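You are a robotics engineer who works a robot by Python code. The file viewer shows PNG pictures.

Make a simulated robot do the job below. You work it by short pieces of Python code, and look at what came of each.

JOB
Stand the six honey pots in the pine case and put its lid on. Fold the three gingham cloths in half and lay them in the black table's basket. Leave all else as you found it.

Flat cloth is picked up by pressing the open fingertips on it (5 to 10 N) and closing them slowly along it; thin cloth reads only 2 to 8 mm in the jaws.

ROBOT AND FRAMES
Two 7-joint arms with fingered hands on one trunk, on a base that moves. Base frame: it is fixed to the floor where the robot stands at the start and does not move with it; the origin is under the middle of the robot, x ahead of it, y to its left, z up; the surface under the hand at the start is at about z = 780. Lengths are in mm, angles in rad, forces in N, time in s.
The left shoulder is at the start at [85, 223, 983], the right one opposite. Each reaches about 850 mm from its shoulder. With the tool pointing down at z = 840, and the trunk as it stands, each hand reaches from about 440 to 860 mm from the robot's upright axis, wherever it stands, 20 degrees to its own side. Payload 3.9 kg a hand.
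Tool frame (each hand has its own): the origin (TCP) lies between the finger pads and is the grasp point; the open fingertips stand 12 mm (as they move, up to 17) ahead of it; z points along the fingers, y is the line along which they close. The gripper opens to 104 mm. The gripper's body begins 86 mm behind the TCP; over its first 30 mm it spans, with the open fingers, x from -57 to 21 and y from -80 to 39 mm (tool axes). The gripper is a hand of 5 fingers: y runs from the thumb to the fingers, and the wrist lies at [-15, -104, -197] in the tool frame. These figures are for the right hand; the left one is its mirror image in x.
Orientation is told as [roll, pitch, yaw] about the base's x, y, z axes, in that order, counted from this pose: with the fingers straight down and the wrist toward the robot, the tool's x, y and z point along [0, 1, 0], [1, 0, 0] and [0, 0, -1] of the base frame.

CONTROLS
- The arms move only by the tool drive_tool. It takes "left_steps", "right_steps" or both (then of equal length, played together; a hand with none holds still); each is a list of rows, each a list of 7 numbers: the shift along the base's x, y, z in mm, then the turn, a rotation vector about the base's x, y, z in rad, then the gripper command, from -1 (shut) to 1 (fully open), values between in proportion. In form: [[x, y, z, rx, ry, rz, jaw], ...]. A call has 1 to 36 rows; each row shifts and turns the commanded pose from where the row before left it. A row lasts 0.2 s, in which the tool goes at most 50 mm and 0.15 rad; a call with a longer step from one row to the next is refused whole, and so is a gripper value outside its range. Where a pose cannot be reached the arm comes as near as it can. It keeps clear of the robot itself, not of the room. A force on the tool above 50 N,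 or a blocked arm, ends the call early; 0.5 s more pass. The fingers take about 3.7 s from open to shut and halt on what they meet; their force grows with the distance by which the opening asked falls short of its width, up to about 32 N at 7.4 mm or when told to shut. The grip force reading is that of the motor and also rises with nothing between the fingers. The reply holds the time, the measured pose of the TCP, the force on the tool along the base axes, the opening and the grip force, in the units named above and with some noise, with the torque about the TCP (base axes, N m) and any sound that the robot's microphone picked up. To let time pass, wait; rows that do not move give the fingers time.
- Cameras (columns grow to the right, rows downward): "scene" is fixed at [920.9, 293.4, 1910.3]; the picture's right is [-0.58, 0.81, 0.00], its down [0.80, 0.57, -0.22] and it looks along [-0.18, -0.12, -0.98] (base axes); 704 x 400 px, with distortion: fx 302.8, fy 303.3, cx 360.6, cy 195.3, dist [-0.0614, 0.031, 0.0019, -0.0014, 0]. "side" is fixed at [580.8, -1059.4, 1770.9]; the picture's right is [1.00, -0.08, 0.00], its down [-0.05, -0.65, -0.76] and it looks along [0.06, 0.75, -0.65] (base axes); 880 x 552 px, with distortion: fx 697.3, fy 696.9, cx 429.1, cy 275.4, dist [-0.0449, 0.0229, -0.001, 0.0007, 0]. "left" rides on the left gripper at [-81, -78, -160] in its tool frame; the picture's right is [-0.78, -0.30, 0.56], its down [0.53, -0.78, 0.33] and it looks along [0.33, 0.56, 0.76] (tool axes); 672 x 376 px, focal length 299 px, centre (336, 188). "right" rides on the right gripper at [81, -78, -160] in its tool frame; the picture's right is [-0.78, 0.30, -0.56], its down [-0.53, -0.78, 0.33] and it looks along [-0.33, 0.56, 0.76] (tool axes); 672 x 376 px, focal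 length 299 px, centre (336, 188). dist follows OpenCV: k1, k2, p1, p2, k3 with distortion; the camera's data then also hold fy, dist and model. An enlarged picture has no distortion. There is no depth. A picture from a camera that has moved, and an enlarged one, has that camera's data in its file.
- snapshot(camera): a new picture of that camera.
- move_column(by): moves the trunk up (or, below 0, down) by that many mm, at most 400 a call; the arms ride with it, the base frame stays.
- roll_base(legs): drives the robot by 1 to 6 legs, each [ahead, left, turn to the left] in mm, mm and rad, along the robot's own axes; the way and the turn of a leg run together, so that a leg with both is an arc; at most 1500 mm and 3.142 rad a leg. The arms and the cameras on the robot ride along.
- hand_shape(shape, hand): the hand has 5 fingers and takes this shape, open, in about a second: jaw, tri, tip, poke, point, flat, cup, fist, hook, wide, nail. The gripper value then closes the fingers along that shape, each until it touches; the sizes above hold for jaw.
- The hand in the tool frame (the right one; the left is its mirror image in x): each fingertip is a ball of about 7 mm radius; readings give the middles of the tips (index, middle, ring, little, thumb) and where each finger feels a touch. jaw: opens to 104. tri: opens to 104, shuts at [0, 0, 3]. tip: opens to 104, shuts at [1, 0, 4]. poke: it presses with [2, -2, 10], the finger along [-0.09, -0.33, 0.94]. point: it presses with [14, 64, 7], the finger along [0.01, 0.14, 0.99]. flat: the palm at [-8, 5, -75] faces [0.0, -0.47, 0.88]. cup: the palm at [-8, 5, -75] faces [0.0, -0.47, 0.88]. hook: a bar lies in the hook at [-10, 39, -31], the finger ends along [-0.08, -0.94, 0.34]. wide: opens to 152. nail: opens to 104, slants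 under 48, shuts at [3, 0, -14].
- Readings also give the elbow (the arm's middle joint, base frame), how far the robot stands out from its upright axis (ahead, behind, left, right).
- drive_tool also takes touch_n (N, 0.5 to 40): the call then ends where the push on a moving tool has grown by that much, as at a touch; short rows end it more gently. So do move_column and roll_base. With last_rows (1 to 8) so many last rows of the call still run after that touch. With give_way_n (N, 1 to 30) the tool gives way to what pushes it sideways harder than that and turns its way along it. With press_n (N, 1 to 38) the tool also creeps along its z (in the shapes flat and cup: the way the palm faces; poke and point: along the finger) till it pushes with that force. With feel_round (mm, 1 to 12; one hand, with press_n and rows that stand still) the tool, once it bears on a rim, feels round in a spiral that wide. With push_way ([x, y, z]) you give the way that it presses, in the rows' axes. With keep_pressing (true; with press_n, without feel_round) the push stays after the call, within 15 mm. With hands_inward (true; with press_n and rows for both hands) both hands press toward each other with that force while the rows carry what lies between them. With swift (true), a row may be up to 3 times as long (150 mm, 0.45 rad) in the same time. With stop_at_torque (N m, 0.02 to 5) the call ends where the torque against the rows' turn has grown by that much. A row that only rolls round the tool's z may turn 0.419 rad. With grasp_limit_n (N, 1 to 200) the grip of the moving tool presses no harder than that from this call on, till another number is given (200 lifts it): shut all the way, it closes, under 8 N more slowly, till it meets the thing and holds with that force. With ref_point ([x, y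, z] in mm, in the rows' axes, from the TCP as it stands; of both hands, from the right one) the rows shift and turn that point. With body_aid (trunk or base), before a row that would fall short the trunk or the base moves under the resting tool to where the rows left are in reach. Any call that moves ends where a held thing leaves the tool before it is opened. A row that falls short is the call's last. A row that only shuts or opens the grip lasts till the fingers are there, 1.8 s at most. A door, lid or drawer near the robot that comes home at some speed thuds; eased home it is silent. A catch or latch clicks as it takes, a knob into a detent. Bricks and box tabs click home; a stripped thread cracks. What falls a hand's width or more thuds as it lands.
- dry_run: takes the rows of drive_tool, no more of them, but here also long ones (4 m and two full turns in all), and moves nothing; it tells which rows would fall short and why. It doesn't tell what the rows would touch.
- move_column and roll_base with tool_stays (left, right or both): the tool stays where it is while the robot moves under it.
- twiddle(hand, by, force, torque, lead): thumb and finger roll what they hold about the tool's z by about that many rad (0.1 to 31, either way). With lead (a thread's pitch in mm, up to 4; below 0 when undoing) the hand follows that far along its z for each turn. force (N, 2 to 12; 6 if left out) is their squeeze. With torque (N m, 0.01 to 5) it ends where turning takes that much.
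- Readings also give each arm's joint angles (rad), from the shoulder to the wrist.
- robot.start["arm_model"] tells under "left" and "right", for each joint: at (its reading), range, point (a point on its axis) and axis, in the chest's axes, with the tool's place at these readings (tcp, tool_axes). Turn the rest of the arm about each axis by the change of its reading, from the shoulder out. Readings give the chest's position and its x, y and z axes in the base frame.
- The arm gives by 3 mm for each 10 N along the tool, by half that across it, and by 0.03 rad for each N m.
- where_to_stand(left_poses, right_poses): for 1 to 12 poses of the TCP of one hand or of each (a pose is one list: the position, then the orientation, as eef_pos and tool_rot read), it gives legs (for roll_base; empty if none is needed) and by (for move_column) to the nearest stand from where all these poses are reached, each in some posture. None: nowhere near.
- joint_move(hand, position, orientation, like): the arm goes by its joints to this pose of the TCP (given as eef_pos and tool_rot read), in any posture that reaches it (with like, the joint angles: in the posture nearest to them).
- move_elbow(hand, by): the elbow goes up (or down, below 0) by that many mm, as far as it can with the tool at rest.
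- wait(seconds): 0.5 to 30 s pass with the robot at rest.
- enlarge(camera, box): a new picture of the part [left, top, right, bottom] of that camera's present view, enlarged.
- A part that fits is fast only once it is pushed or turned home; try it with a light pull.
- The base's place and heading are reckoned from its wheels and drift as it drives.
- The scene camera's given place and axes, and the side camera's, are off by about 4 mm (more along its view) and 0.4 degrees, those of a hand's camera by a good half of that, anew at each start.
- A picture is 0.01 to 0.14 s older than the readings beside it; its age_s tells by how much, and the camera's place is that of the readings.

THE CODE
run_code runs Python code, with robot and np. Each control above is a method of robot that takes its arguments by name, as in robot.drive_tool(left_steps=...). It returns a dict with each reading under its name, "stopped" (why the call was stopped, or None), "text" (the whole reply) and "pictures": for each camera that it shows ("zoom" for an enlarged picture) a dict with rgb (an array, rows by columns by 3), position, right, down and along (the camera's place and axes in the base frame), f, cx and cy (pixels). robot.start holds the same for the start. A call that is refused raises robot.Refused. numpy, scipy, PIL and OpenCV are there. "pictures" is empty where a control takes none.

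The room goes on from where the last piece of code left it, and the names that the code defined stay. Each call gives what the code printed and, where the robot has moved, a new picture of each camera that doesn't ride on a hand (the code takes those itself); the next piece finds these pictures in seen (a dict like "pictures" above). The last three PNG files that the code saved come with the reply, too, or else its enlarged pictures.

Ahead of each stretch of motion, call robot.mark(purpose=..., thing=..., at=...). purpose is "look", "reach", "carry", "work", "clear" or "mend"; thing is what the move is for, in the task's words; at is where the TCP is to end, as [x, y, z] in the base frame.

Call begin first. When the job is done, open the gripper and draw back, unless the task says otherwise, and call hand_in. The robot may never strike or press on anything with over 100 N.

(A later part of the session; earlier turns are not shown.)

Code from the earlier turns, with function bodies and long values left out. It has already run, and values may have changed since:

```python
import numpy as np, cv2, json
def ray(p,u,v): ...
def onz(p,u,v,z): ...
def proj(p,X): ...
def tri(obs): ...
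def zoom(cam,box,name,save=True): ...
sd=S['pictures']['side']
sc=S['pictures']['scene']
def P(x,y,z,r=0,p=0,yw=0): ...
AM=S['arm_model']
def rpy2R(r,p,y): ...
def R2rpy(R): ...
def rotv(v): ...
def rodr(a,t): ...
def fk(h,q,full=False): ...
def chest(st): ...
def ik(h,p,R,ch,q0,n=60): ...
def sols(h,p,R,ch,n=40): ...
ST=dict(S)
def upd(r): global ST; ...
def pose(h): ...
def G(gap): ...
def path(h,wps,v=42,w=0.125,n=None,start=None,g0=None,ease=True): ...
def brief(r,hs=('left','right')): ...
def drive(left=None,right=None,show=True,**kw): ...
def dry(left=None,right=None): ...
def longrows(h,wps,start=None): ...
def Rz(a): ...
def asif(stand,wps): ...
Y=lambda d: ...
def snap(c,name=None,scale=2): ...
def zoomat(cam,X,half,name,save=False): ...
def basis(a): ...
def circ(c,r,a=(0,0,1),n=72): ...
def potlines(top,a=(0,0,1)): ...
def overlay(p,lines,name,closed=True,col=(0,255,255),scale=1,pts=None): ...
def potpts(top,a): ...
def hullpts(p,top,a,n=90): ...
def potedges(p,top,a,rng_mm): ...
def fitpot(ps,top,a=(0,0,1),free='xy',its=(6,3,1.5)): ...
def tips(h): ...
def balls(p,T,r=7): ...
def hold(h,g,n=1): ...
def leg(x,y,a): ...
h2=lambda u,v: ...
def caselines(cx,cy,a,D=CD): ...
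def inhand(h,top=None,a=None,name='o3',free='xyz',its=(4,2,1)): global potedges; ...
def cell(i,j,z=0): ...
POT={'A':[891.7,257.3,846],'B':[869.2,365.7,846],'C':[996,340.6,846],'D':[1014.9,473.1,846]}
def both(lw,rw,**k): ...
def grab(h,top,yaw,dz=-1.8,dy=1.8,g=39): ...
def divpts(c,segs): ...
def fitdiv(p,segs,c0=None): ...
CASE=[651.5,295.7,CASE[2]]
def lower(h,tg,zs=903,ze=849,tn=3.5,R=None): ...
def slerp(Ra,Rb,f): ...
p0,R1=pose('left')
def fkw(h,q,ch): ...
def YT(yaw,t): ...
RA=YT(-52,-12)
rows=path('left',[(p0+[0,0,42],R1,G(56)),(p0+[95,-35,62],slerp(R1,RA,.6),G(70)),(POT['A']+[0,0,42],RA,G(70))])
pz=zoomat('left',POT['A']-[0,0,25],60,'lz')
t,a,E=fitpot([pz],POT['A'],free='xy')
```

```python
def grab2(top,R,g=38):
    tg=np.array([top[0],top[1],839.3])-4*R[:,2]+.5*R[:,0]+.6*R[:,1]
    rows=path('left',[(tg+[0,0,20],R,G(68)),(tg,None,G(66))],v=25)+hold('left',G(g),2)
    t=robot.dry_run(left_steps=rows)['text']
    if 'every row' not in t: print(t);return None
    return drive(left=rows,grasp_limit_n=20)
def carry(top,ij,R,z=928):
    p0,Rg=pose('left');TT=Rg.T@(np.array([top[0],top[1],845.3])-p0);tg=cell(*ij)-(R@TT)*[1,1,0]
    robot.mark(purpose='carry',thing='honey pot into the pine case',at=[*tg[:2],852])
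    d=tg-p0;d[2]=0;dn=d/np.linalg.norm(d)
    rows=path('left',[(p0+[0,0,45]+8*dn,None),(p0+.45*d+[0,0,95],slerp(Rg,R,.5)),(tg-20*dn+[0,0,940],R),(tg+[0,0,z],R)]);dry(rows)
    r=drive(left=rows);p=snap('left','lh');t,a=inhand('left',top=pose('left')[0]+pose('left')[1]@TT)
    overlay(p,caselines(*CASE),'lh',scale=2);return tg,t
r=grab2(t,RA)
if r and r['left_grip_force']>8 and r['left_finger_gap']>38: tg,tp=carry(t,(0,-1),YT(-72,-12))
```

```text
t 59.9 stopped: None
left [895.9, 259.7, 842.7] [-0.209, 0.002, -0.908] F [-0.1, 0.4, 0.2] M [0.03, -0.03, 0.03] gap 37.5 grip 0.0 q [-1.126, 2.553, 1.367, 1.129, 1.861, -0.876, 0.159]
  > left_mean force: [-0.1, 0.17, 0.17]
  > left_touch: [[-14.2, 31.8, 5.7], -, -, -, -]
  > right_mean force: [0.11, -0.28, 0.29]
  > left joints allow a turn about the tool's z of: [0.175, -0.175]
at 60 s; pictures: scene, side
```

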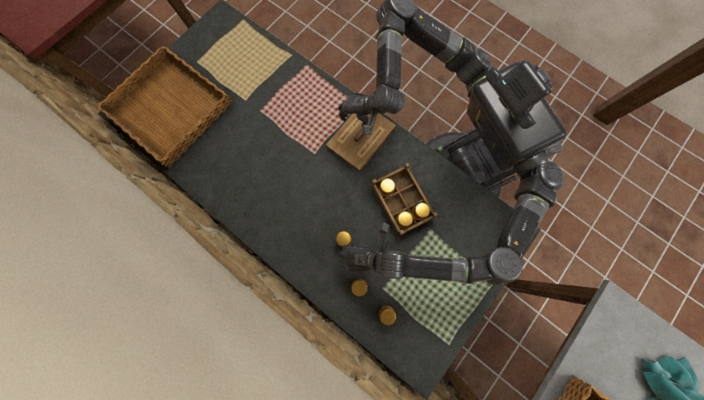

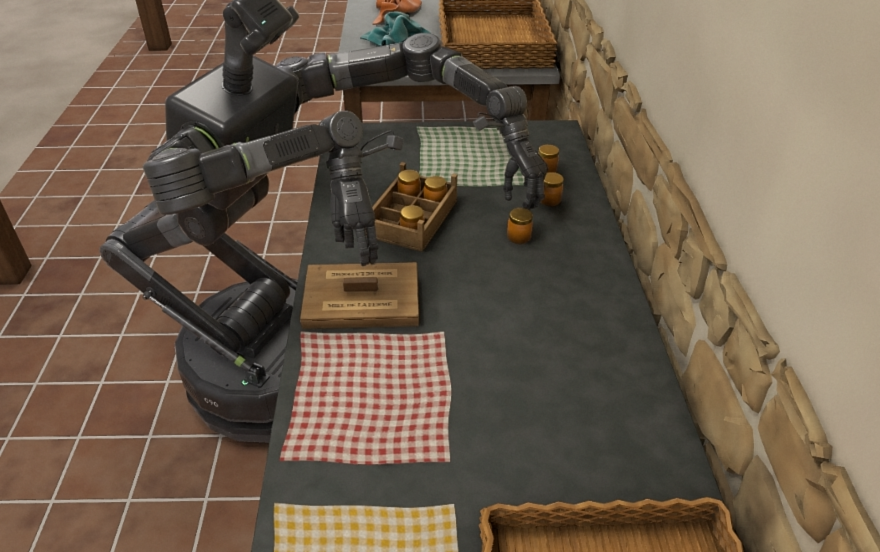

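```python
p=snap('left','l11')
pc=zoomat('scene',[893,205,830],90,'cz');t,a,E=fitpot([pc],[893,200,845],free='xy',its=(10,6,3,1.5));overlay(pc,potlines(t),'o1')
ps=zoomat('side',[893,215,840],90,'sz');t2,a,E=fitpot([ps],t,free='xy',its=(6,3,1.5));overlay(ps,potlines(t2),'o2')
print(tips('left'),ST['chest position'],ST['chest axes'],ST['robot x, y, heading'])
```

```text
top [891.56 197.96 845.  ] axis [0. 0. 1.] n [69] med res 0.2 mean -0.17
top [893.95 198.47 845.  ] axis [0. 0. 1.] n [85] med res 0.18 mean -0.15
[[904.43 232.87 841.35]
 [918.65 243.99 836.8 ]
 [920.11 287.86 892.44]
 [929.   298.09 895.86]
 [879.48 280.64 839.6 ]] [237.1, 445.8, 1002.8] [[0.8391, -0.4764, -0.2628], [0.4934, 0.8698, -0.0013], [0.2292, -0.1286, 0.9649]] [193.3, 471.5, -0.514]
at 60 s; pictures: l11.png, o1.png, o2.png
```

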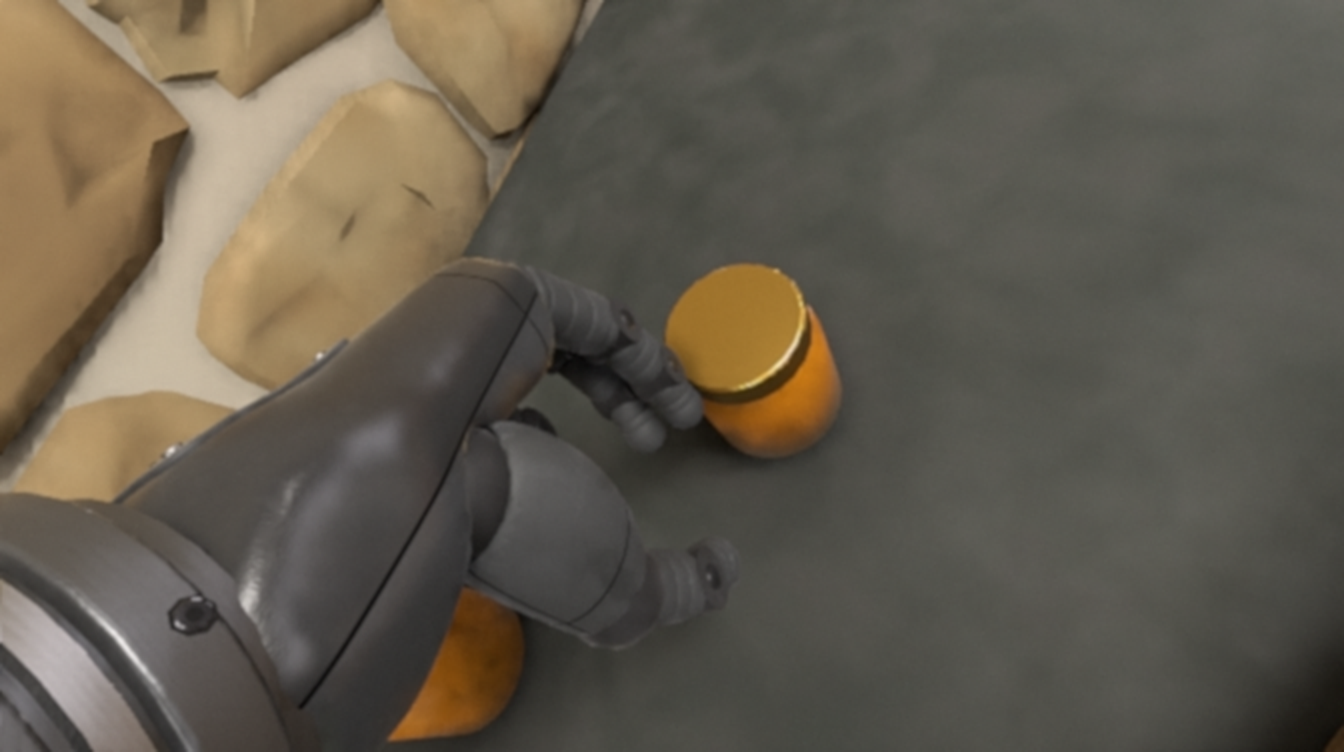

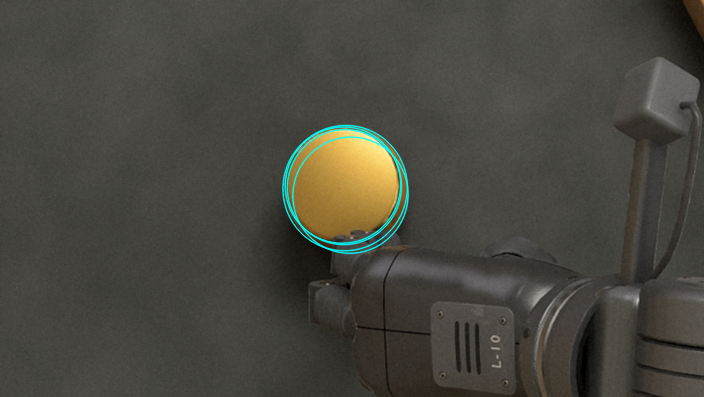

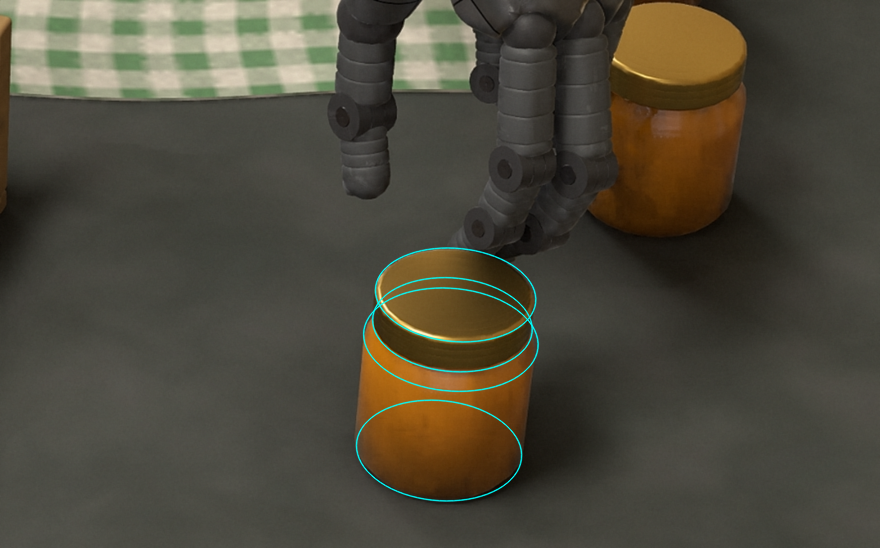

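```python
POT['A']=np.array([895,202,845.])
ch=chest(ST);q0=np.array(ST['left_joint angles'])
def track(h,q,pa,Ra,pb,Rb,ch,n=12):
    for f in np.linspace(0,1,n+1)[1:]: q,e,er,pts=ik(h,pa+(pb-pa)*f,slerp(Ra,Rb,f),ch,q)
    return q,e,pts
p0,R1=pose('left')
for P1,P2 in(([850,600,960],[930,560,960]),([840,640,950],[900,600,950]),([800,600,950],[900,580,950])):
    P1=np.array(P1,float);P2=np.array(P2,float)
    qa,e,pts=track('left',q0,p0,R1,P1,Y(-35),ch);print('qa',qa,e,pts[3])
    for d1 in(0,-.6,-1.2):
        qb,e,er,pts=ik('left',P2,Y(-30),ch,[qa[0]+np.pi+d1,np.pi-qa[1],qa[2]-np.pi-d1,*qa[3:]]);
        T=np.array([fkw('left',qa+(qb-qa)*f,ch)[0] for f in np.linspace(0,1,9)]);El=np.array([fkw('left',qa+(qb-qa)*f,ch)[2][3] for f in np.linspace(0,1,9)])
        print('  qb',qb,round(e,1),'z',T[:,2].min().round(0),T[:,2].max().round(0),'ymax',T[:,1].max().round(0),'xmax',T[:,0].max().round(0),'elbow z',El[:,2].min().round(0))
```

```text
qa [-0.59  1.73  1.33  1.76  1.6  -1.38  0.26] 0.008200122958085296 [ 585.53  871.46 1026.87]
  qb [ 2.45  1.17 -1.87  1.45  1.61 -1.24  0.27] 0.0 z 883.0 960.0 ymax 668.0 xmax 930.0 elbow z 961.0
  qb [ 1.99  1.16 -1.23  1.45  1.4  -1.44  0.25] 0.0 z 896.0 960.0 ymax 691.0 xmax 930.0 elbow z 948.0
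  qb [ 1.62  1.04 -0.63  1.45  1.16 -1.66  0.19] 0.0 z 895.0 961.0 ymax 720.0 xmax 930.0 elbow z 916.0
qa [-0.59  1.61  1.36  1.78  1.6  -1.42  0.17] 0.01058138497642056 [ 564.21  890.26 1003.63]
  qb [ 2.48  1.32 -1.85  1.59  1.57 -1.3   0.26] 0.1 z 905.0 950.0 ymax 662.0 xmax 900.0 elbow z 968.0
  qb [ 1.96  1.32 -1.2   1.59  1.45 -1.44  0.25] 0.1 z 912.0 950.0 ymax 674.0 xmax 900.0 elbow z 960.0
  qb [ 1.47  1.18 -0.52  1.59  1.25 -1.65  0.2 ] 0.0 z 910.0 950.0 ymax 703.0 xmax 900.0 elbow z 927.0
qa [-0.55  1.62  1.34  1.96  1.58 -1.44  0.36] 0.008863052895151075 [ 565.3   889.31 1006.37]
  qb [ 2.5   1.28 -1.88  1.6   1.57 -1.27  0.31] 0.0 z 903.0 950.0 ymax 628.0 xmax 900.0 elbow z 964.0
  qb [ 1.98  1.28 -1.23  1.6   1.43 -1.43  0.3 ] 0.2 z 912.0 950.0 ymax 644.0 xmax 900.0 elbow z 956.0
  qb [ 1.51  1.14 -0.56  1.6   1.23 -1.65  0.24] 0.0 z 912.0 950.0 ymax 674.0 xmax 900.0 elbow z 923.0
at 60 s; pictures: none, as the robot has not moved
```

```python
robot.mark(purpose='mend',thing='left arm posture, on the way to the far honey pot',at=[945,535,965])
rows=path('left',[(p0+[-14,30,25],None),(p0+[-35,130,90],YT(-45,-6),G(60)),([850,585,975],Y(-35),G(70))]);dry(rows)
r=drive(left=rows);qa=np.array(r['left_joint angles']);ch=chest(ST)
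qb,e,er,pts=ik('left',[945,535,965],Y(-28),ch,[2.0,1.05,-1.25,1.35,1.4,-1.4,.25])
T=np.array([fkw('left',qa+(qb-qa)*f,ch)[0] for f in np.linspace(0,1,9)]);print(qb,e);print(T.round(0))
```

```text
every row is in reach
t 62.7 stopped: None
left [849.4, 585.2, 975.4] [-0.002, -0.004, -0.609] F [-0.5, 0.0, -0.2] M [0.0, -0.07, 0.03] gap 70.0 grip 0.0 q [-0.436, 1.775, 1.162, 1.759, 1.632, -1.353, 0.298]
  > left joints allow a turn about the tool's z of: [1.745, -2.443]
[ 2.03  1.07 -1.26  1.37  1.36 -1.44  0.3 ] 0.005655319743184184
[[847. 585. 968.]
 [863. 643. 963.]
 [873. 681. 945.]
 [882. 692. 919.]
 [895. 676. 897.]
 [908. 641. 887.]
 [922. 598. 894.]
 [934. 559. 921.]
 [945. 535. 965.]]
at 63 s; pictures: scene, side
```

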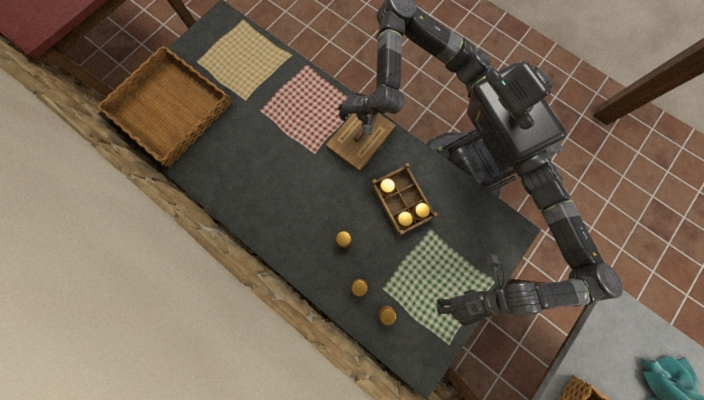

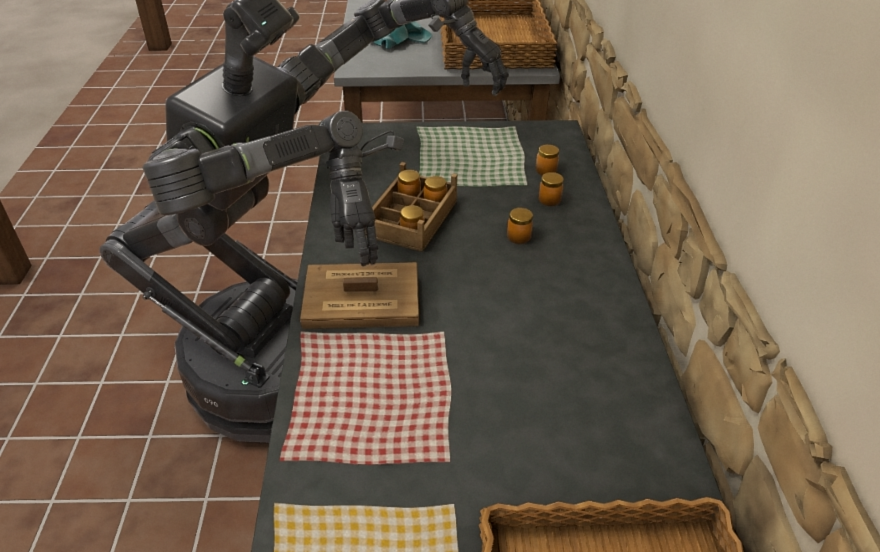

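```python
best=[]
for P2 in([900,580,940],[900,600,930],[930,570,925],[950,550,915],[930,590,915]):
    for s in([2.0,1.15,-1.25],[1.6,1.1,-.7],[2.3,1.2,-1.6]):
        qb,e,er,pts=ik('left',P2,Y(-30),ch,[*s,1.5,1.4,-1.4,.25]);T=np.array([fkw('left',qa+(qb-qa)*f,ch)[0] for f in np.linspace(0,1,15)])
        print(P2,qb,'sink',(P2[2]-T[:,2].min()).round(0),'zmin',T[:,2].min().round(0),'ymax',T[:,1].max().round(0))
```

```text
[900, 580, 940] [ 1.97  1.29 -1.25  1.61  1.43 -1.41  0.3 ] sink 31.0 zmin 909.0 ymax 675.0
[900, 580, 940] [ 1.61  1.22 -0.76  1.61  1.31 -1.55  0.27] sink 29.0 zmin 911.0 ymax 687.0
[900, 580, 940] [ 2.25  1.3  -1.59  1.61  1.5  -1.33  0.31] sink 35.0 zmin 905.0 ymax 669.0
[900, 600, 930] [ 1.95  1.34 -1.25  1.62  1.45 -1.38  0.26] sink 21.0 zmin 909.0 ymax 677.0
[900, 600, 930] [ 1.56  1.28 -0.75  1.62  1.34 -1.51  0.24] sink 18.0 zmin 912.0 ymax 686.0
[900, 600, 930] [ 2.24  1.35 -1.59  1.62  1.51 -1.31  0.27] sink 25.0 zmin 905.0 ymax 672.0
[930, 570, 925] [ 1.94  1.22 -1.26  1.5   1.41 -1.35  0.26] sink 36.0 zmin 889.0 ymax 682.0
[930, 570, 925] [ 1.61  1.15 -0.79  1.5   1.26 -1.51  0.22] sink 34.0 zmin 891.0 ymax 698.0
[930, 570, 925] [ 2.2   1.24 -1.61  1.5   1.5  -1.26  0.27] sink 42.0 zmin 883.0 ymax 674.0
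[950, 550, 915] [ 1.93  1.15 -1.28  1.41  1.39 -1.32  0.25] sink 45.0 zmin 870.0 ymax 687.0
[950, 550, 915] [ 1.63  1.07 -0.81  1.41  1.21 -1.48  0.2 ] sink 42.0 zmin 873.0 ymax 706.0
[950, 550, 915] [ 2.16  1.16 -1.62  1.41  1.5  -1.22  0.26] sink 50.0 zmin 865.0 ymax 676.0
[930, 590, 915] [ 1.92  1.27 -1.26  1.51  1.43 -1.33  0.22] sink 26.0 zmin 889.0 ymax 684.0
[930, 590, 915] [ 1.57  1.2  -0.77  1.51  1.29 -1.47  0.19] sink 23.0 zmin 892.0 ymax 698.0
[930, 590, 915] [ 2.19  1.28 -1.61  1.51  1.51 -1.24  0.23] sink 32.0 zmin 883.0 ymax 675.0
at 63 s; pictures: none, as the robot has not moved
```

```python
r=upd(robot.joint_move(hand='left',position=[925,575,930],orientation=[0,0,float(np.radians(-30))],like=[2.0,1.22,-1.32,1.52,1.43,-1.35,0.26]));brief(r,['left'])
w=[(POT['D']+[0,0,45],Y(-30)),(POT['D'],Y(-30)),(POT['D']+[0,0,60],Y(-30)),(cell(0,-1,940),Y(-72)),(cell(0,-1,852),Y(-72)),(cell(0,-1,920),Y(-72)),(POT['C']+[0,0,45],Y(-38)),(POT['C'],Y(-38)),(POT['C']+[0,0,50],Y(-38)),(cell(0,1,940),Y(-72)),(cell(0,1,852),Y(-72)),(cell(0,1,920),Y(-72)),(POT['A']+[0,0,45],Y(-48)),(POT['A'],Y(-48)),(POT['A']+[0,0,60],Y(-48)),(cell(-1,-1,940),Y(-72)),(cell(-1,-1,852),Y(-72))]
dry(longrows('left',w))
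```

```text
t 68.3 stopped: None
left [924.8, 574.2, 929.8] [0.002, 0.002, -0.529] F [-0.2, 0.0, -0.3] M [-0.01, -0.04, 0.01] gap 70.2 grip 0.1 q [-1.192, 1.892, 1.868, 1.536, 1.419, -1.353, 0.265]
left hand would fall short: row 9, 13, 14, 15, 16 (row 9: joint 1, 2 at its end (1 is at the shoulder); short by 8.0 mm and 0.0 rad; another posture of the arm reaches the last pose; with body_aid the robot looks for a place from which the rows are in reach)
at 68 s; pictures: scene, side
```

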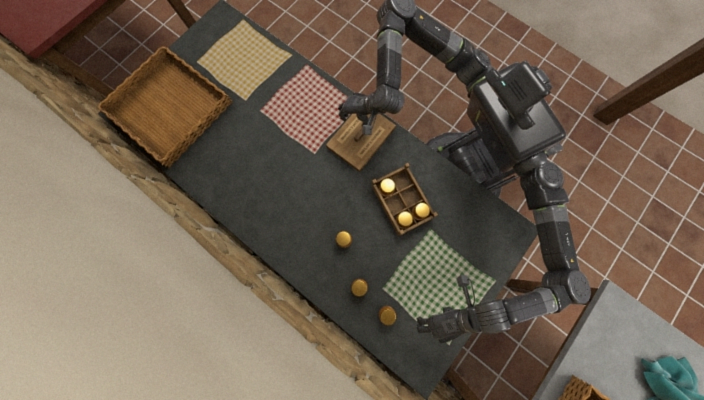

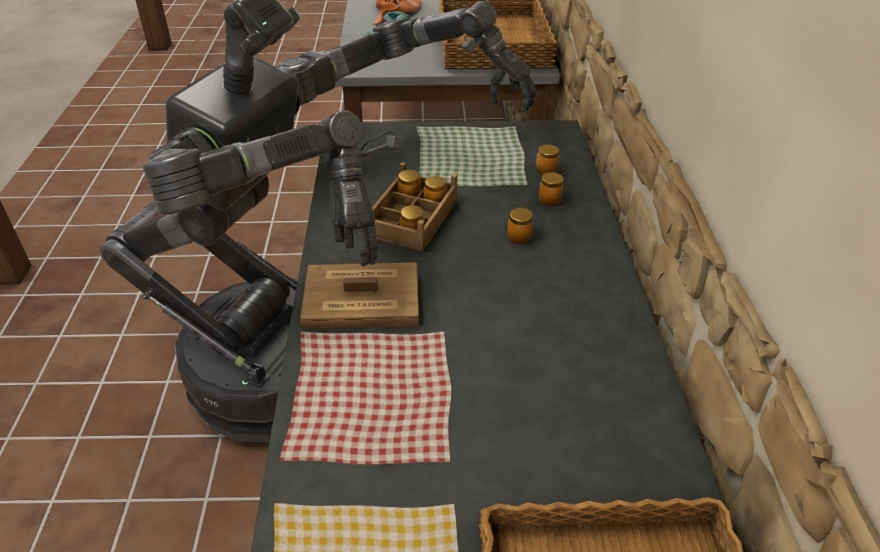

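```python
print(r['text'][-700:])
qa=np.array(ST['left_joint angles']);ch=chest(ST)
for P2 in([925,575,930],[900,620,930],[950,560,925],[960,540,915]):
    for s in([1.3,1.1,-.4],[1.0,1.0,-.1],[1.6,1.1,-.8]):
        qb,e,er,pts=ik('left',P2,Y(-30),ch,[*s,1.5,1.2,-1.6,.2]);F=[fkw('left',qa+(qb-qa)*f,ch) for f in np.linspace(0,1,15)];T=np.array([f[0] for f in F])
        print(P2,qb,'sink',(P2[2]-T[:,2].min()).round(0),'zmin',T[:,2].min().round(0),'zmax',T[:,2].max().round(0),'ymax',T[:,1].max().round(0),'elbow',pts[3].round(0))
```

```text
right_eef_pos: [545.2, 0.4, 930.1]
right_tool_rot: [-0.002, 0.0, -1.391]
right_contact_force: [-0.2, -0.1, 0.3]
right_moment: [0.04, -0.03, 0.02]
right_finger_gap: 56.5
right_grip_force: 0.1
right_shape: tri
right_fingertips: [[9.0, 34.4, 4.1], [-7.4, 35.8, 3.8], [-25.0, -7.3, -55.9], [-35.3, -7.9, -61.9], [0.2, -36.4, 2.2]]
right_joint angles: [2.443, 0.724, -1.888, 1.901, -1.721, 1.772, -1.222]
right_elbow: [246.0, -51.0, 1124.0]
trunk travel left (down, up): [-118.0, 273.0]
robot x, y, heading: [193.3, 471.5, -0.514]
stands out: [650.0, 440.0, 590.0, 500.0]
chest position: [237.7, 446.2, 1000.7]
chest axes: [[0.8383, -0.4762, -0.2655], [0.4934, 0.8698, -0.002], [0.2319, -0.1294, 0.9641]]
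[925, 575, 930] [ 1.43  1.05 -0.45  1.52  1.12 -1.66  0.17] sink 55.0 zmin 875.0 zmax 964.0 ymax 794.0 elbow [660. 783. 931.]
[925, 575, 930] [ 1.38  0.98 -0.32  1.52  1.03 -1.73  0.13] sink 62.0 zmin 868.0 zmax 965.0 ymax 809.0 elbow [666. 766. 916.]
[925, 575, 930] [ 1.59  1.15 -0.74  1.52  1.25 -1.54  0.22] sink 48.0 zmin 882.0 zmax 961.0 ymax 770.0 elbow [650. 805. 961.]
[900, 620, 930] [ 1.3   1.2  -0.36  1.61  1.24 -1.64  0.16] sink 25.0 zmin 905.0 zmax 968.0 ymax 766.0 elbow [630. 826. 935.]
[900, 620, 930] [ 1.23  1.1  -0.18  1.61  1.13 -1.75  0.11] sink 34.0 zmin 896.0 zmax 969.0 ymax 788.0 elbow [641. 806. 912.]
[900, 620, 930] [ 1.52  1.31 -0.69  1.61  1.36 -1.5   0.2 ] sink 20.0 zmin 910.0 zmax 967.0 ymax 745.0 elbow [617. 846. 966.]
[950, 560, 925] [ 1.49  0.97 -0.49  1.4   1.06 -1.64  0.12] sink 73.0 zmin 852.0 zmax 962.0 ymax 814.0 elbow [672. 759. 932.]
[950, 560, 925] [ 1.44  0.92 -0.38  1.4   0.98 -1.69  0.08] sink 79.0 zmin 846.0 zmax 964.0 ymax 828.0 elbow [676. 745. 920.]
[950, 560, 925] [ 1.62  1.07 -0.76  1.4   1.2  -1.52  0.17] sink 66.0 zmin 859.0 zmax 959.0 ymax 790.0 elbow [664. 782. 960.]
[960, 540, 915] [ 1.5   0.92 -0.52  1.36  1.02 -1.61  0.12] sink 82.0 zmin 833.0 zmax 959.0 ymax 822.0 elbow [679. 744. 929.]
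[960, 540, 915] [ 1.45  0.87 -0.41  1.36  0.95 -1.66  0.09] sink 87.0 zmin 828.0 zmax 961.0 ymax 835.0 elbow [682. 731. 918.]
[960, 540, 915] [ 1.62  1.02 -0.78  1.36  1.17 -1.5   0.18] sink 75.0 zmin 840.0 zmax 956.0 ymax 797.0 elbow [672. 766. 957.]
at 68 s; pictures: none, as the robot has not moved
```

```python
qb,e,er,pts=ik('left',[905,605,930],Y(-30),ch,[1.3,1.15,-.36,1.6,1.2,-1.64,.16]);print(qb)
robot.mark(purpose='mend',thing='left arm posture, to reach the far honey pots',at=[905,605,930])
try:
    r=upd(robot.joint_move(hand='left',position=[905,605,930],orientation=[0,0,float(np.radians(-30))],like=[float(x) for x in qb]));brief(r,['left']);print(r['left_elbow'])
    dry(longrows('left',w))
except robot.Refused as ex: print('refused',ex)
```

```text
[ 1.33  1.14 -0.36  1.6   1.19 -1.66  0.17]
t 74.4 stopped: None
left [905.6, 605.3, 929.8] [-0.004, 0.004, -0.524] F [0.1, 0.0, 0.0] M [-0.01, 0.01, -0.01] gap 70.2 grip 0.2 q [-1.154, 1.787, 1.819, 1.609, 1.464, -1.342, 0.248]
[610.0, 852.0, 1003.0]
left hand would fall short: row 9, 13, 14, 15, 16 (row 9: joint 1, 2 at its end (1 is at the shoulder); short by 10.0 mm and 0.0 rad; another posture of the arm reaches the last pose; with body_aid the robot looks for a place from which the rows are in reach)
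at 74 s; pictures: scene, side
```

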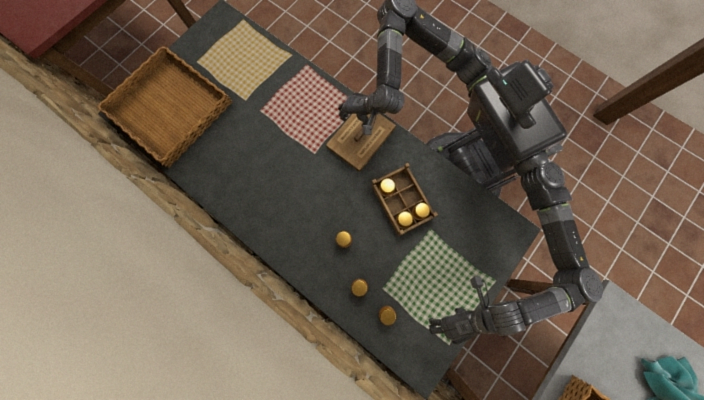

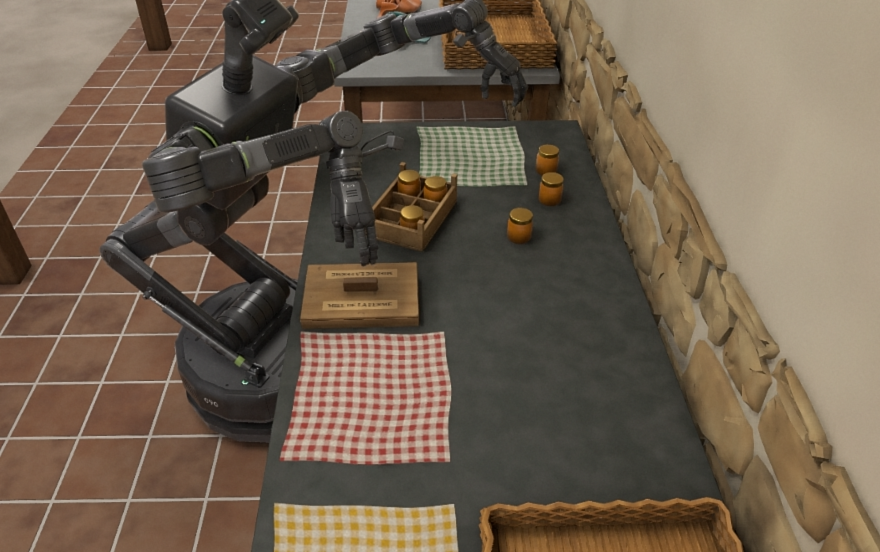

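```python
qa=np.array(ST['left_joint angles']);ch=chest(ST)
for P2 in([895,202,930],[880,220,1000],[990,345,930]):
    for s in([2.3,.5,-1.8],[1.9,.4,-1.2],[1.5,.3,-.5],[2.7,.3,-2.4]):
        qb,e,er,pts=ik('left',P2,Y(-40),ch,[*s,1.2,1.4,-1.3,.4]);F=[fkw('left',qa+(qb-qa)*f,ch) for f in np.linspace(0,1,15)];T=np.array([f[0] for f in F])
        print(P2,qb,round(e,1),'zmin',T[:,2].min().round(0),'zmax',T[:,2].max().round(0),'ymax',T[:,1].max().round(0),'xmax',T[:,0].max().round(0))
# old posture: how far is each pose from the shoulder's joint ends, for several stands
def chest_at(stand,dz=0):
    c,C=chest(ST);bx,by,ba=ST['robot x, y, heading'];x,y,a=stand;Rr=Rz(a-ba);return Rr@(c-[bx,by,0])+[x,y,dz],Rr@C
def minj2(P,R,ch):
    best=9
    for j1 in(-1.0,-.7,-.4,0):
        q,e,er,pts=ik('left',P,R,ch,[j1,2.2,.6-j1*.8,1.7,1.4,-1.1,.6])
        if e<1 and er<.01 and q[1]>1.57: best=min(best,q[1])
    return round(best,2)
for stand in[(193,471,-.514),(200,360,-.6),(230,330,-.6),(230,400,-.75),(260,300,-.5)]:
    c=chest_at(stand);print(stand,[minj2(P,Y(y),c) for P,y in[(POT['A'],-50),(POT['C'],-40),(POT['D'],-30),(cell(0,1,852),-72),(cell(0,-1,852),-72),(cell(-1,-1,852),-72),(cell(-1,-1,940),-72)]])
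```

```text
[895, 202, 930] [ 2.14  0.32 -1.69  0.95  1.53 -1.14  0.49] 0.0 zmin 681.0 zmax 930.0 ymax 793.0 xmax 912.0
[895, 202, 930] [ 1.97  0.31 -1.31  0.95  1.22 -1.31  0.45] 0.0 zmin 676.0 zmax 930.0 ymax 821.0 xmax 919.0
[895, 202, 930] [ 1.82  0.24 -0.94  0.95  0.91 -1.46  0.37] 0.0 zmin 663.0 zmax 932.0 ymax 855.0 xmax 930.0
[895, 202, 930] [ 2.28  0.28 -2.03  0.95  1.83 -0.99  0.47] 0.0 zmin 681.0 zmax 930.0 ymax 769.0 xmax 910.0
[880, 220, 1000] [ 2.25  0.33 -1.66  0.95  1.58 -1.26  0.46] 0.2 zmin 721.0 zmax 1000.0 ymax 788.0 xmax 911.0
[880, 220, 1000] [ 2.09  0.32 -1.28  0.95  1.27 -1.42  0.44] 0.0 zmin 714.0 zmax 1000.0 ymax 816.0 xmax 923.0
[880, 220, 1000] [ 1.94  0.25 -0.93  0.95  0.97 -1.57  0.36] 0.2 zmin 700.0 zmax 1000.0 ymax 847.0 xmax 933.0
[880, 220, 1000] [ 2.4   0.3  -2.01  0.95  1.89 -1.1   0.43] 0.1 zmin 717.0 zmax 1000.0 ymax 763.0 xmax 909.0
[990, 345, 930] [ 2.11  0.55 -1.66  0.82  1.65 -1.13  0.1 ] 0.1 zmin 701.0 zmax 930.0 ymax 793.0 xmax 990.0
[990, 345, 930] [ 1.95  0.54 -1.23  0.82  1.32 -1.28  0.08] 0.0 zmin 705.0 zmax 931.0 ymax 826.0 xmax 990.0
[990, 345, 930] [ 1.81  0.46 -0.82  0.82  0.99 -1.42  0.02] 0.0 zmin 700.0 zmax 937.0 ymax 866.0 xmax 991.0
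[990, 345, 930] [ 2.25  0.52 -2.02  0.82  1.95 -1.01  0.06] 0.0 zmin 686.0 zmax 930.0 ymax 772.0 xmax 990.0
(193, 471, -0.514) [9, 9, np.float64(2.27), np.float64(2.38), np.float64(2.32), 9, 9]
(200, 360, -0.6) [np.float64(2.26), np.float64(2.09), np.float64(1.88), np.float64(1.86), 9, 9, np.float64(2.09)]
(230, 330, -0.6) [np.float64(2.14), np.float64(1.95), np.float64(1.75), np.float64(1.75), 9, 9, 9]
(230, 400, -0.75) [np.float64(2.09), np.float64(1.86), np.float64(1.61), np.float64(1.77), 9, 9, np.float64(2.09)]
(260, 300, -0.5) [np.float64(2.19), np.float64(1.99), np.float64(1.79), 9, 9, 9, 9]
at 74 s; pictures: none, as the robot has not moved
```

```python
import time,itertools
t0=time.time();found=[]
endw=[(np.array([985,500,900]),Y(-30)),(POT['A']+[0,0,50],Y(-40))]
for P1,(ro,pi,yw) in itertools.product([[820,640,900],[760,620,900],[800,700,900],[720,660,880],[860,700,880],[900,760,900]],[(0,0,-30),(0,-30,-30),(-35,0,-30),(-35,-25,-20),(0,-45,-10)]):
    R=rpy2R(*np.radians([ro,pi,yw]))
    rows=path('left',[(P1,R)]+endw,v=48,w=.14,ease=False)
    if len(rows)>36: continue
    tx=robot.dry_run(left_steps=rows)['text'];ok='every row' in tx
    if ok: found.append((P1,ro,pi,yw,len(rows)))
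print(found,time.time()-t0)
```

```text
[([820, 640, 900], 0, -30, -30, 16), ([820, 640, 900], -35, 0, -30, 16), ([820, 640, 900], -35, -25, -20, 18), ([820, 640, 900], 0, -45, -10, 20), ([760, 620, 900], 0, -30, -30, 16), ([760, 620, 900], -35, 0, -30, 17), ([760, 620, 900], -35, -25, -20, 18), ([800, 700, 900], 0, 0, -30, 16), ([800, 700, 900], 0, -30, -30, 17), ([800, 700, 900], -35, 0, -30, 17), ([800, 700, 900], -35, -25, -20, 18), ([800, 700, 900], 0, -45, -10, 20), ([720, 660, 880], 0, 0, -30, 18), ([720, 660, 880], 0, -30, -30, 18), ([720, 660, 880], -35, 0, -30, 18), ([720, 660, 880], -35, -25, -20, 19), ([860, 700, 880], 0, -30, -30, 16), ([860, 700, 880], -35, 0, -30, 17), ([860, 700, 880], -35, -25, -20, 18), ([860, 700, 880], 0, -45, -10, 20), ([900, 760, 900], 0, -30, -30, 17), ([900, 760, 900], -35, -25, -20, 18), ([900, 760, 900], 0, -45, -10, 20)] 8.997773885726929
at 74 s; pictures: scene, side
```

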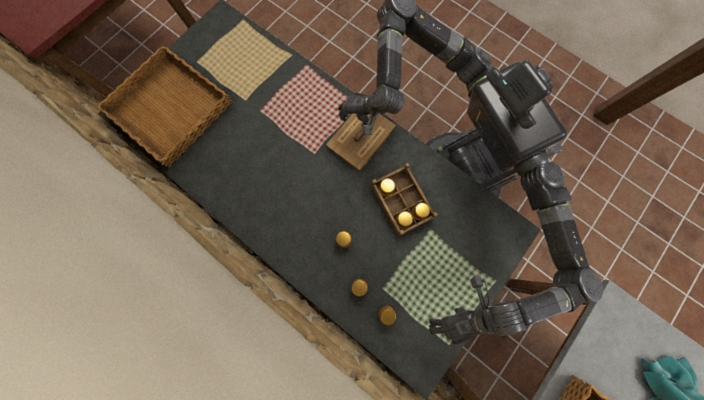

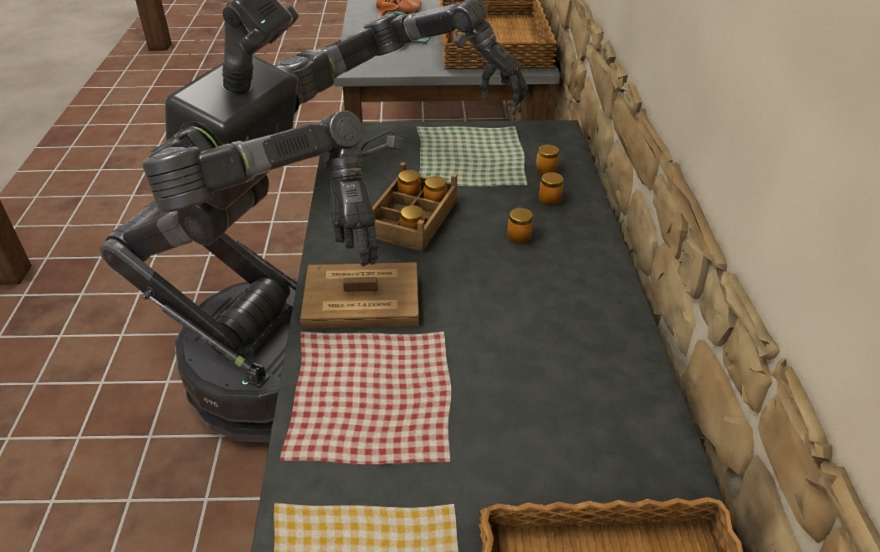

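```python
wv=[([825,650,895],rpy2R(*np.radians([-15,-25,-28]))),([930,570,895],rpy2R(*np.radians([-7,-14,-29]))),(POT['D']+[0,0,45],Y(-30))]
rows=path('left',wv)
ext=path('left',[(POT['A']+[0,0,50],Y(-40))],start=(POT['D']+[0,0,45],Y(-30)))
tx=robot.dry_run(left_steps=rows+ext)['text'];print(tx[:200])
if 'every row' in tx:
    robot.mark(purpose='reach',thing='farthest honey pot',at=list(POT['D']))
    r=drive(left=rows);print(r['left_elbow'])
    dry(longrows('left',w))
    pz=zoomat('left',POT['D']-[0,0,25],60,'lz');t,a,E=fitpot([pz],POT['D'],free='xy');overlay(pz,potlines(t),'o1')
```

```text
every row is in reach
left fingertips at the last pose, as now bent (base frame): [[921.0, 167.0, 891.0], [933.0, 180.0, 891.0], [905.0, 224.0, 951.0], [911.0, 235.0, 957.0], [862.0, 228.0, 892.0]]
t 77.6 stopped: None
left [1016.9, 476.6, 889.7] [-0.002, -0.004, -0.524] F [-0.2, -0.1, -0.2] M [0.0, -0.03, 0.02] gap 70.2 grip 0.2 q [-0.951, 2.293, 1.229, 1.042, 1.695, -0.986, 0.185]
  > left joints allow a turn about the tool's z of: [0.698, -1.047]
[683.0, 716.0, 1059.0]
left hand would fall short: row 9, 13, 14, 15, 16 (row 9: joint 1, 2 at its end (1 is at the shoulder); short by 10.0 mm and 0.0 rad; another posture of the arm reaches the last pose; with body_aid the robot looks for a place from which the rows are in reach)
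top [1018.29  475.41  845.  ] axis [0. 0. 1.] n [90] med res 0.11 mean -0.03
at 78 s; pictures: scene, side, o1.png
```

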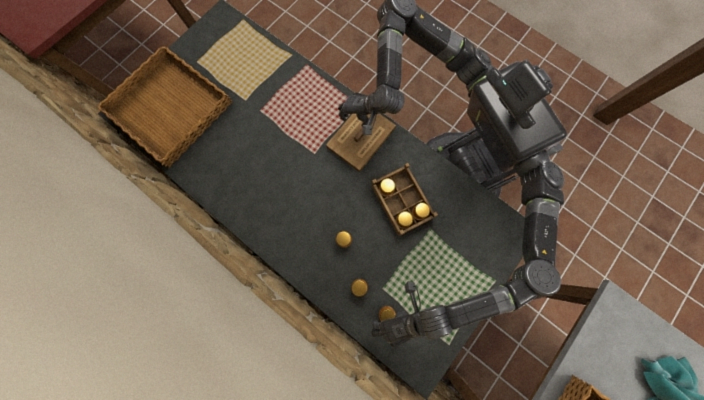

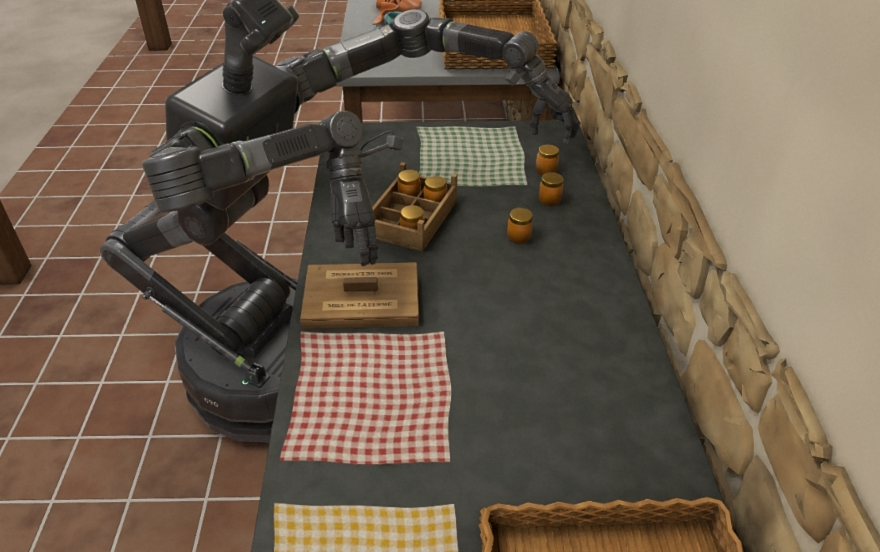

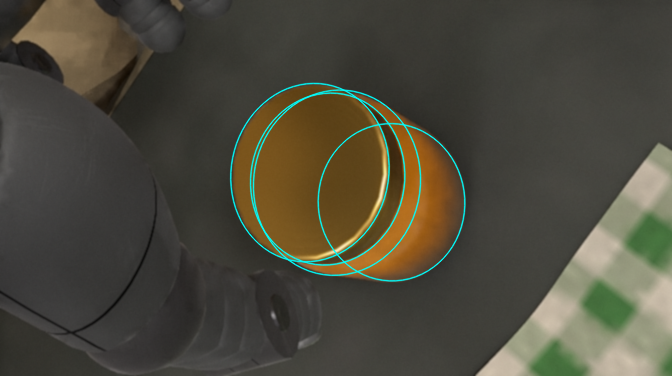

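```python
POT['D']=t
def margin(h,P,R,ch,q0,n=14):
    """best joint margin over the elbow's circle, in the branch of q0"""
    rg=AM[h]['rg'];q,e,er,pts=ik(h,P,R,ch,q0,n=120)
    if e>1.5 or er>.01: return -1,q
    mg=lambda q:min((q-rg[:,0]).min(),(rg[:,1]-q).min())
    best=(mg(q),q)
    for sg in(1,-1):
        qq=q.copy();prev=None
        for i in range(n):
            pp,RR,pts,axs=fk(h,qq,True);J=np.vstack([np.cross(axs,pp-pts).T/300,axs.T]);nv=np.linalg.svd(J)[2][-1]
            nv*=sg*np.sign(nv[2]) if prev is None else np.sign(nv@prev);prev=nv
            qq,e,er,_=ik(h,P,R,ch,np.clip(qq+.15*nv,rg[:,0],rg[:,1]),n=15)
            if e>1.5 or er>.01 or (h=='left' and qq[1]<1.6): break
            if mg(qq)>best[0]: best=(mg(qq),qq)
    return round(float(best[0]),2),best[1]
QL=[-.5,2.3,1.0,1.9,1.4,-1.1,.7]
tests=[(POT['A'],-55),(POT['C'],-42),(cell(0,1,852),-72),(cell(0,-1,852),-72),(cell(-1,-1,852),-72),(cell(-1,-1,940),-72)]
for stand in[(193,471,-.514),(180,400,-.514),(180,380,-.6),(200,420,-.7),(200,460,-.75),(193,471,-.8),(160,400,-.7)]:
    c=chest_at(stand);o=[margin('left',P,Y(y),c,QL) for P,y in tests];print(stand,[(m,round(q[1],2)) for m,q in o])
print(margin('left',cell(1,-1,852),Y(-27),chest(ST),QL),margin('left',cell(-1,-1,852),Y(-72),chest(ST),QL))
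```

```text
(193, 471, -0.514) [(-1, np.float64(2.54)), (-1, np.float64(2.54)), (0.17, np.float64(2.39)), (0.23, np.float64(2.34)), (-1, np.float64(2.54)), (-1, np.float64(2.54))]
(180, 400, -0.514) [(-1, np.float64(2.54)), (0.13, np.float64(2.43)), (0.38, np.float64(2.18)), (0.16, np.float64(2.05)), (0.2, np.float64(2.3)), (0.25, np.float64(2.32))]
(180, 380, -0.6) [(0.19, np.float64(2.37)), (0.3, np.float64(2.26)), (0.31, np.float64(1.95)), (0.07, np.float64(1.83)), (0.09, np.float64(2.09)), (0.21, np.float64(2.14))]
(200, 420, -0.7) [(0.25, np.float64(2.31)), (0.42, np.float64(2.14)), (0.23, np.float64(1.92)), (-1, np.float64(1.89)), (0.05, np.float64(2.13)), (0.18, np.float64(2.17))]
(200, 460, -0.75) [(0.23, np.float64(2.32)), (0.41, np.float64(2.15)), (0.28, np.float64(1.98)), (0.05, np.float64(1.92)), (0.12, np.float64(2.2)), (0.24, np.float64(2.23))]
(193, 471, -0.8) [(0.27, np.float64(2.3)), (0.44, np.float64(2.1)), (0.28, np.float64(1.93)), (0.05, np.float64(1.87)), (0.12, np.float64(2.14)), (0.24, np.float64(2.18))]
(160, 400, -0.7) [(0.26, np.float64(2.31)), (0.36, np.float64(2.21)), (0.33, np.float64(1.85)), (0.1, np.float64(1.73)), (0.11, np.float64(1.99)), (0.23, np.float64(2.04))]
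(0.14, array([-1.  ,  2.31,  1.51,  2.37,  1.18, -1.55,  1.59])) (-1, array([-0.97,  2.54,  1.43,  2.15,  1.32, -1.04,  0.96]))
at 78 s; pictures: none, as the robot has not moved
```

```python
print('post foot',onz(sc,603,117,0),onz(sd,157,47,0),onz(sd,10,280,0))
r=grab2(POT['D'],Y(-30))
if r and r['left_grip_force']>8 and r['left_finger_gap']>38: tg,tp=carry(POT['D'],(0,-1),Y(-72))
```

```text
post foot [-886.08 1119.58    0.  ] [-787.71 3323.26    0.  ] [-883.87 1083.92    0.  ]
t 81.0 stopped: None
left [1018.8, 475.9, 843.8] [0.009, 0.002, -0.522] F [-0.6, 0.9, 0.3] M [-0.03, -0.01, 0.0] gap 41.0 grip 13.9 q [-0.993, 2.293, 1.145, 1.068, 1.703, -0.878, 0.211]
  > left_mean force: [-0.63, 0.74, 0.16]
  > left_touch: [[-7.4, 21.9, 5.3], [8.2, 21.0, 3.6], -, -, [0.1, -26.4, 3.9]]
  > right_mean force: [-0.06, -0.11, 0.38]
  > left joints allow a turn about the tool's z of: [0.698, -1.047]
every row is in reach
t 84.3 stopped: None
left [623.1, 310.6, 928.2] [-0.005, -0.005, -1.258] F [0.2, 0.1, -2.0] M [0.01, 0.03, -0.01] gap 41.0 grip 13.3 q [-0.627, 2.36, 1.267, 2.161, 1.679, -0.941, 0.686]
  > left_touch: [[-7.9, 22.3, 5.1], [8.3, 21.7, 4.2], -, -, [0.4, -26.9, 4.0]]
  > left joints allow a turn about the tool's z of: [1.396, -0.698]
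top [621.58 309.88 929.99] axis [0. 0. 1.] n [38] med res 0.14 mean 0.0
in tool [-1.68  0.22 -1.78] [-0.  0. -1.] bottom off [ -1.52  -0.72 -62.21]
at 84 s; pictures: scene, side, o3.png, lh.png
```

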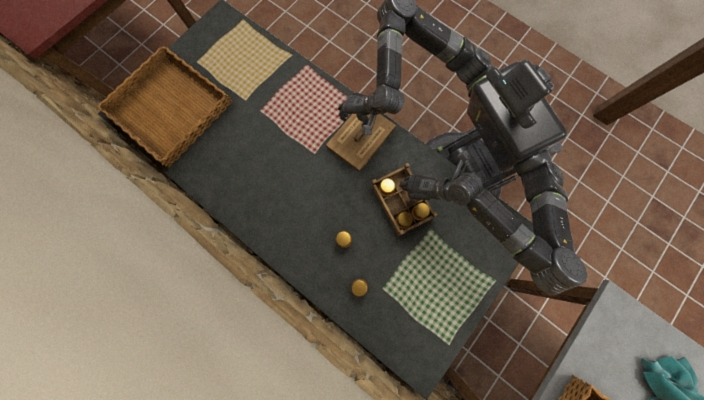

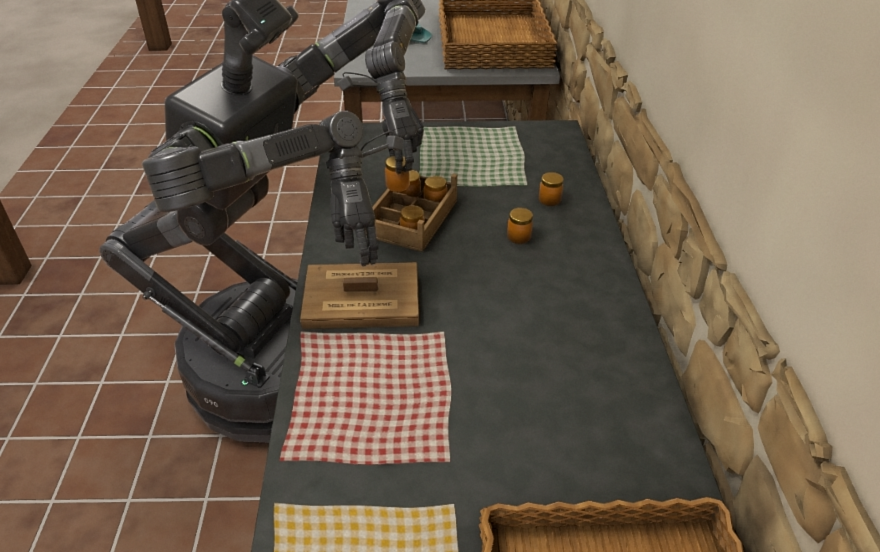

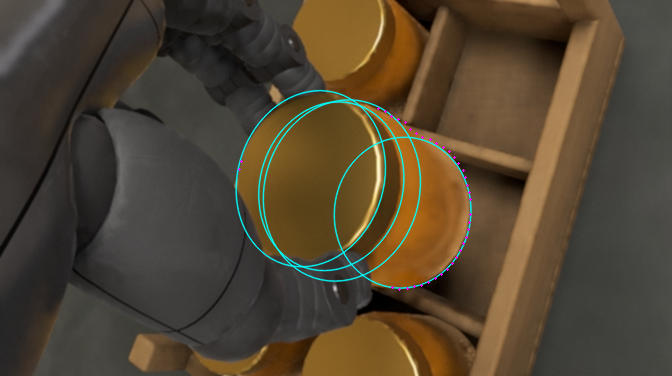

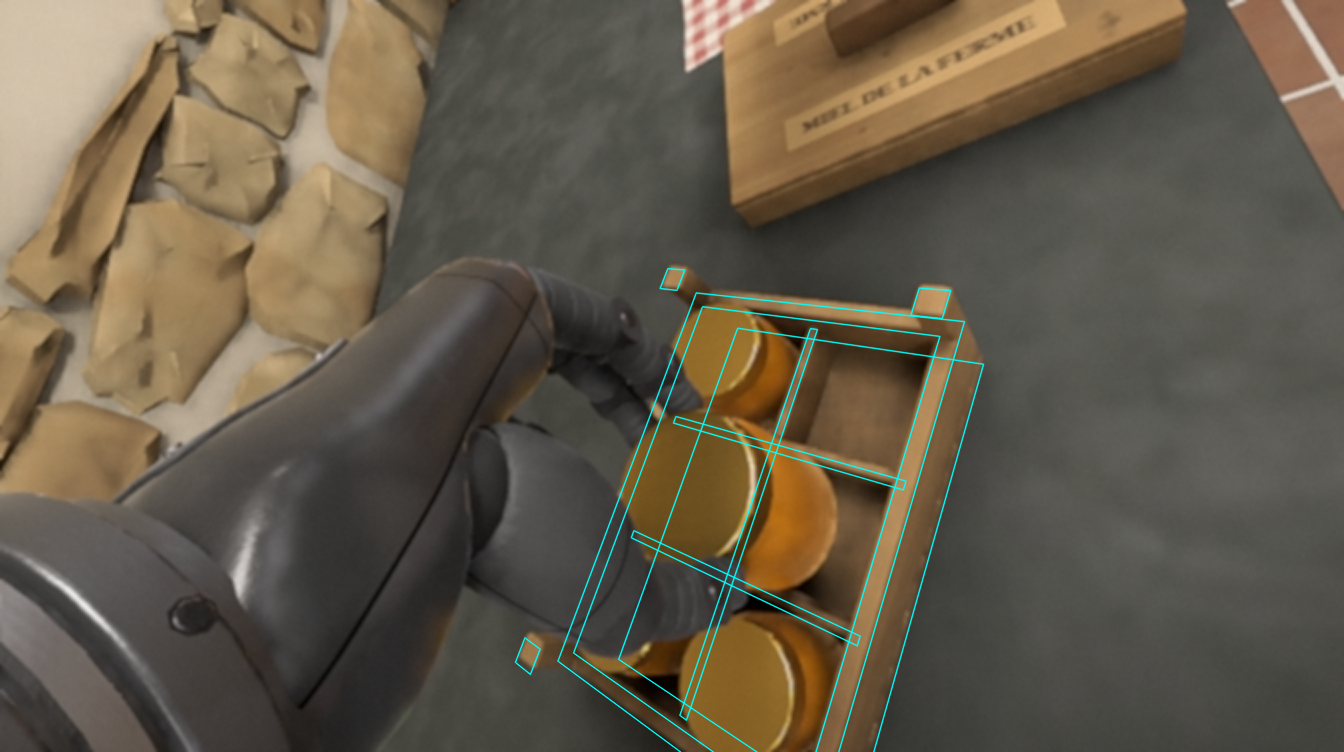

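```python
pz=zoomat('left',cell(0,-1,820),80,'lz')
cL=fitdiv(pz,[(-33.6,-55,-33.6,-15),(-90,0,-48,0),(33.6,-55,33.6,-25)]);print(cL)
overlay(pz,caselines(*cL),'o1')
if np.linalg.norm(np.array(cL[:2])-CASE[:2])<3.5:
    tg=cell(0,-1)+.8*np.r_[np.array(cL[:2])-CASE[:2],0]-(tp-pose('left')[0])*[1,1,0];print(tg)
    r=lower('left',tg)
    p=snap('left','lh');ps=zoomat('side',cell(0,0,830),110,'sz',True)
```

```text
[np.float64(649.75), np.float64(293.7), np.float64(1.0978120995044334)]
[621.71 310.12   0.  ]
t 88.7 stopped: stopped in row 11 (left hand): the force on the tool changed by as much as was asked; the commanded pose now lies on the row's line, as far along as the tool got
left [622.3, 310.2, 851.8] [-0.007, -0.004, -1.257] F [-0.2, -0.4, -0.7] M [0.01, -0.01, 0.01] gap 41.0 grip 12.6 q [-0.75, 2.367, 1.154, 2.244, 1.391, -0.829, 0.85]
  > left_touch: [[-6.6, 22.7, 5.5], [7.3, 21.7, 3.9], -, -, [-0.3, -26.8, 4.2]]
  > left joints allow a turn about the tool's z of: [1.571, -0.698]
  > stopped in row 11 (left hand): the force on the tool changed by as much as was asked; the commanded pose now lies on the row's line, as far along as the tool got
at 89 s; pictures: scene, side, o1.png, lh.png, sz.png
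```

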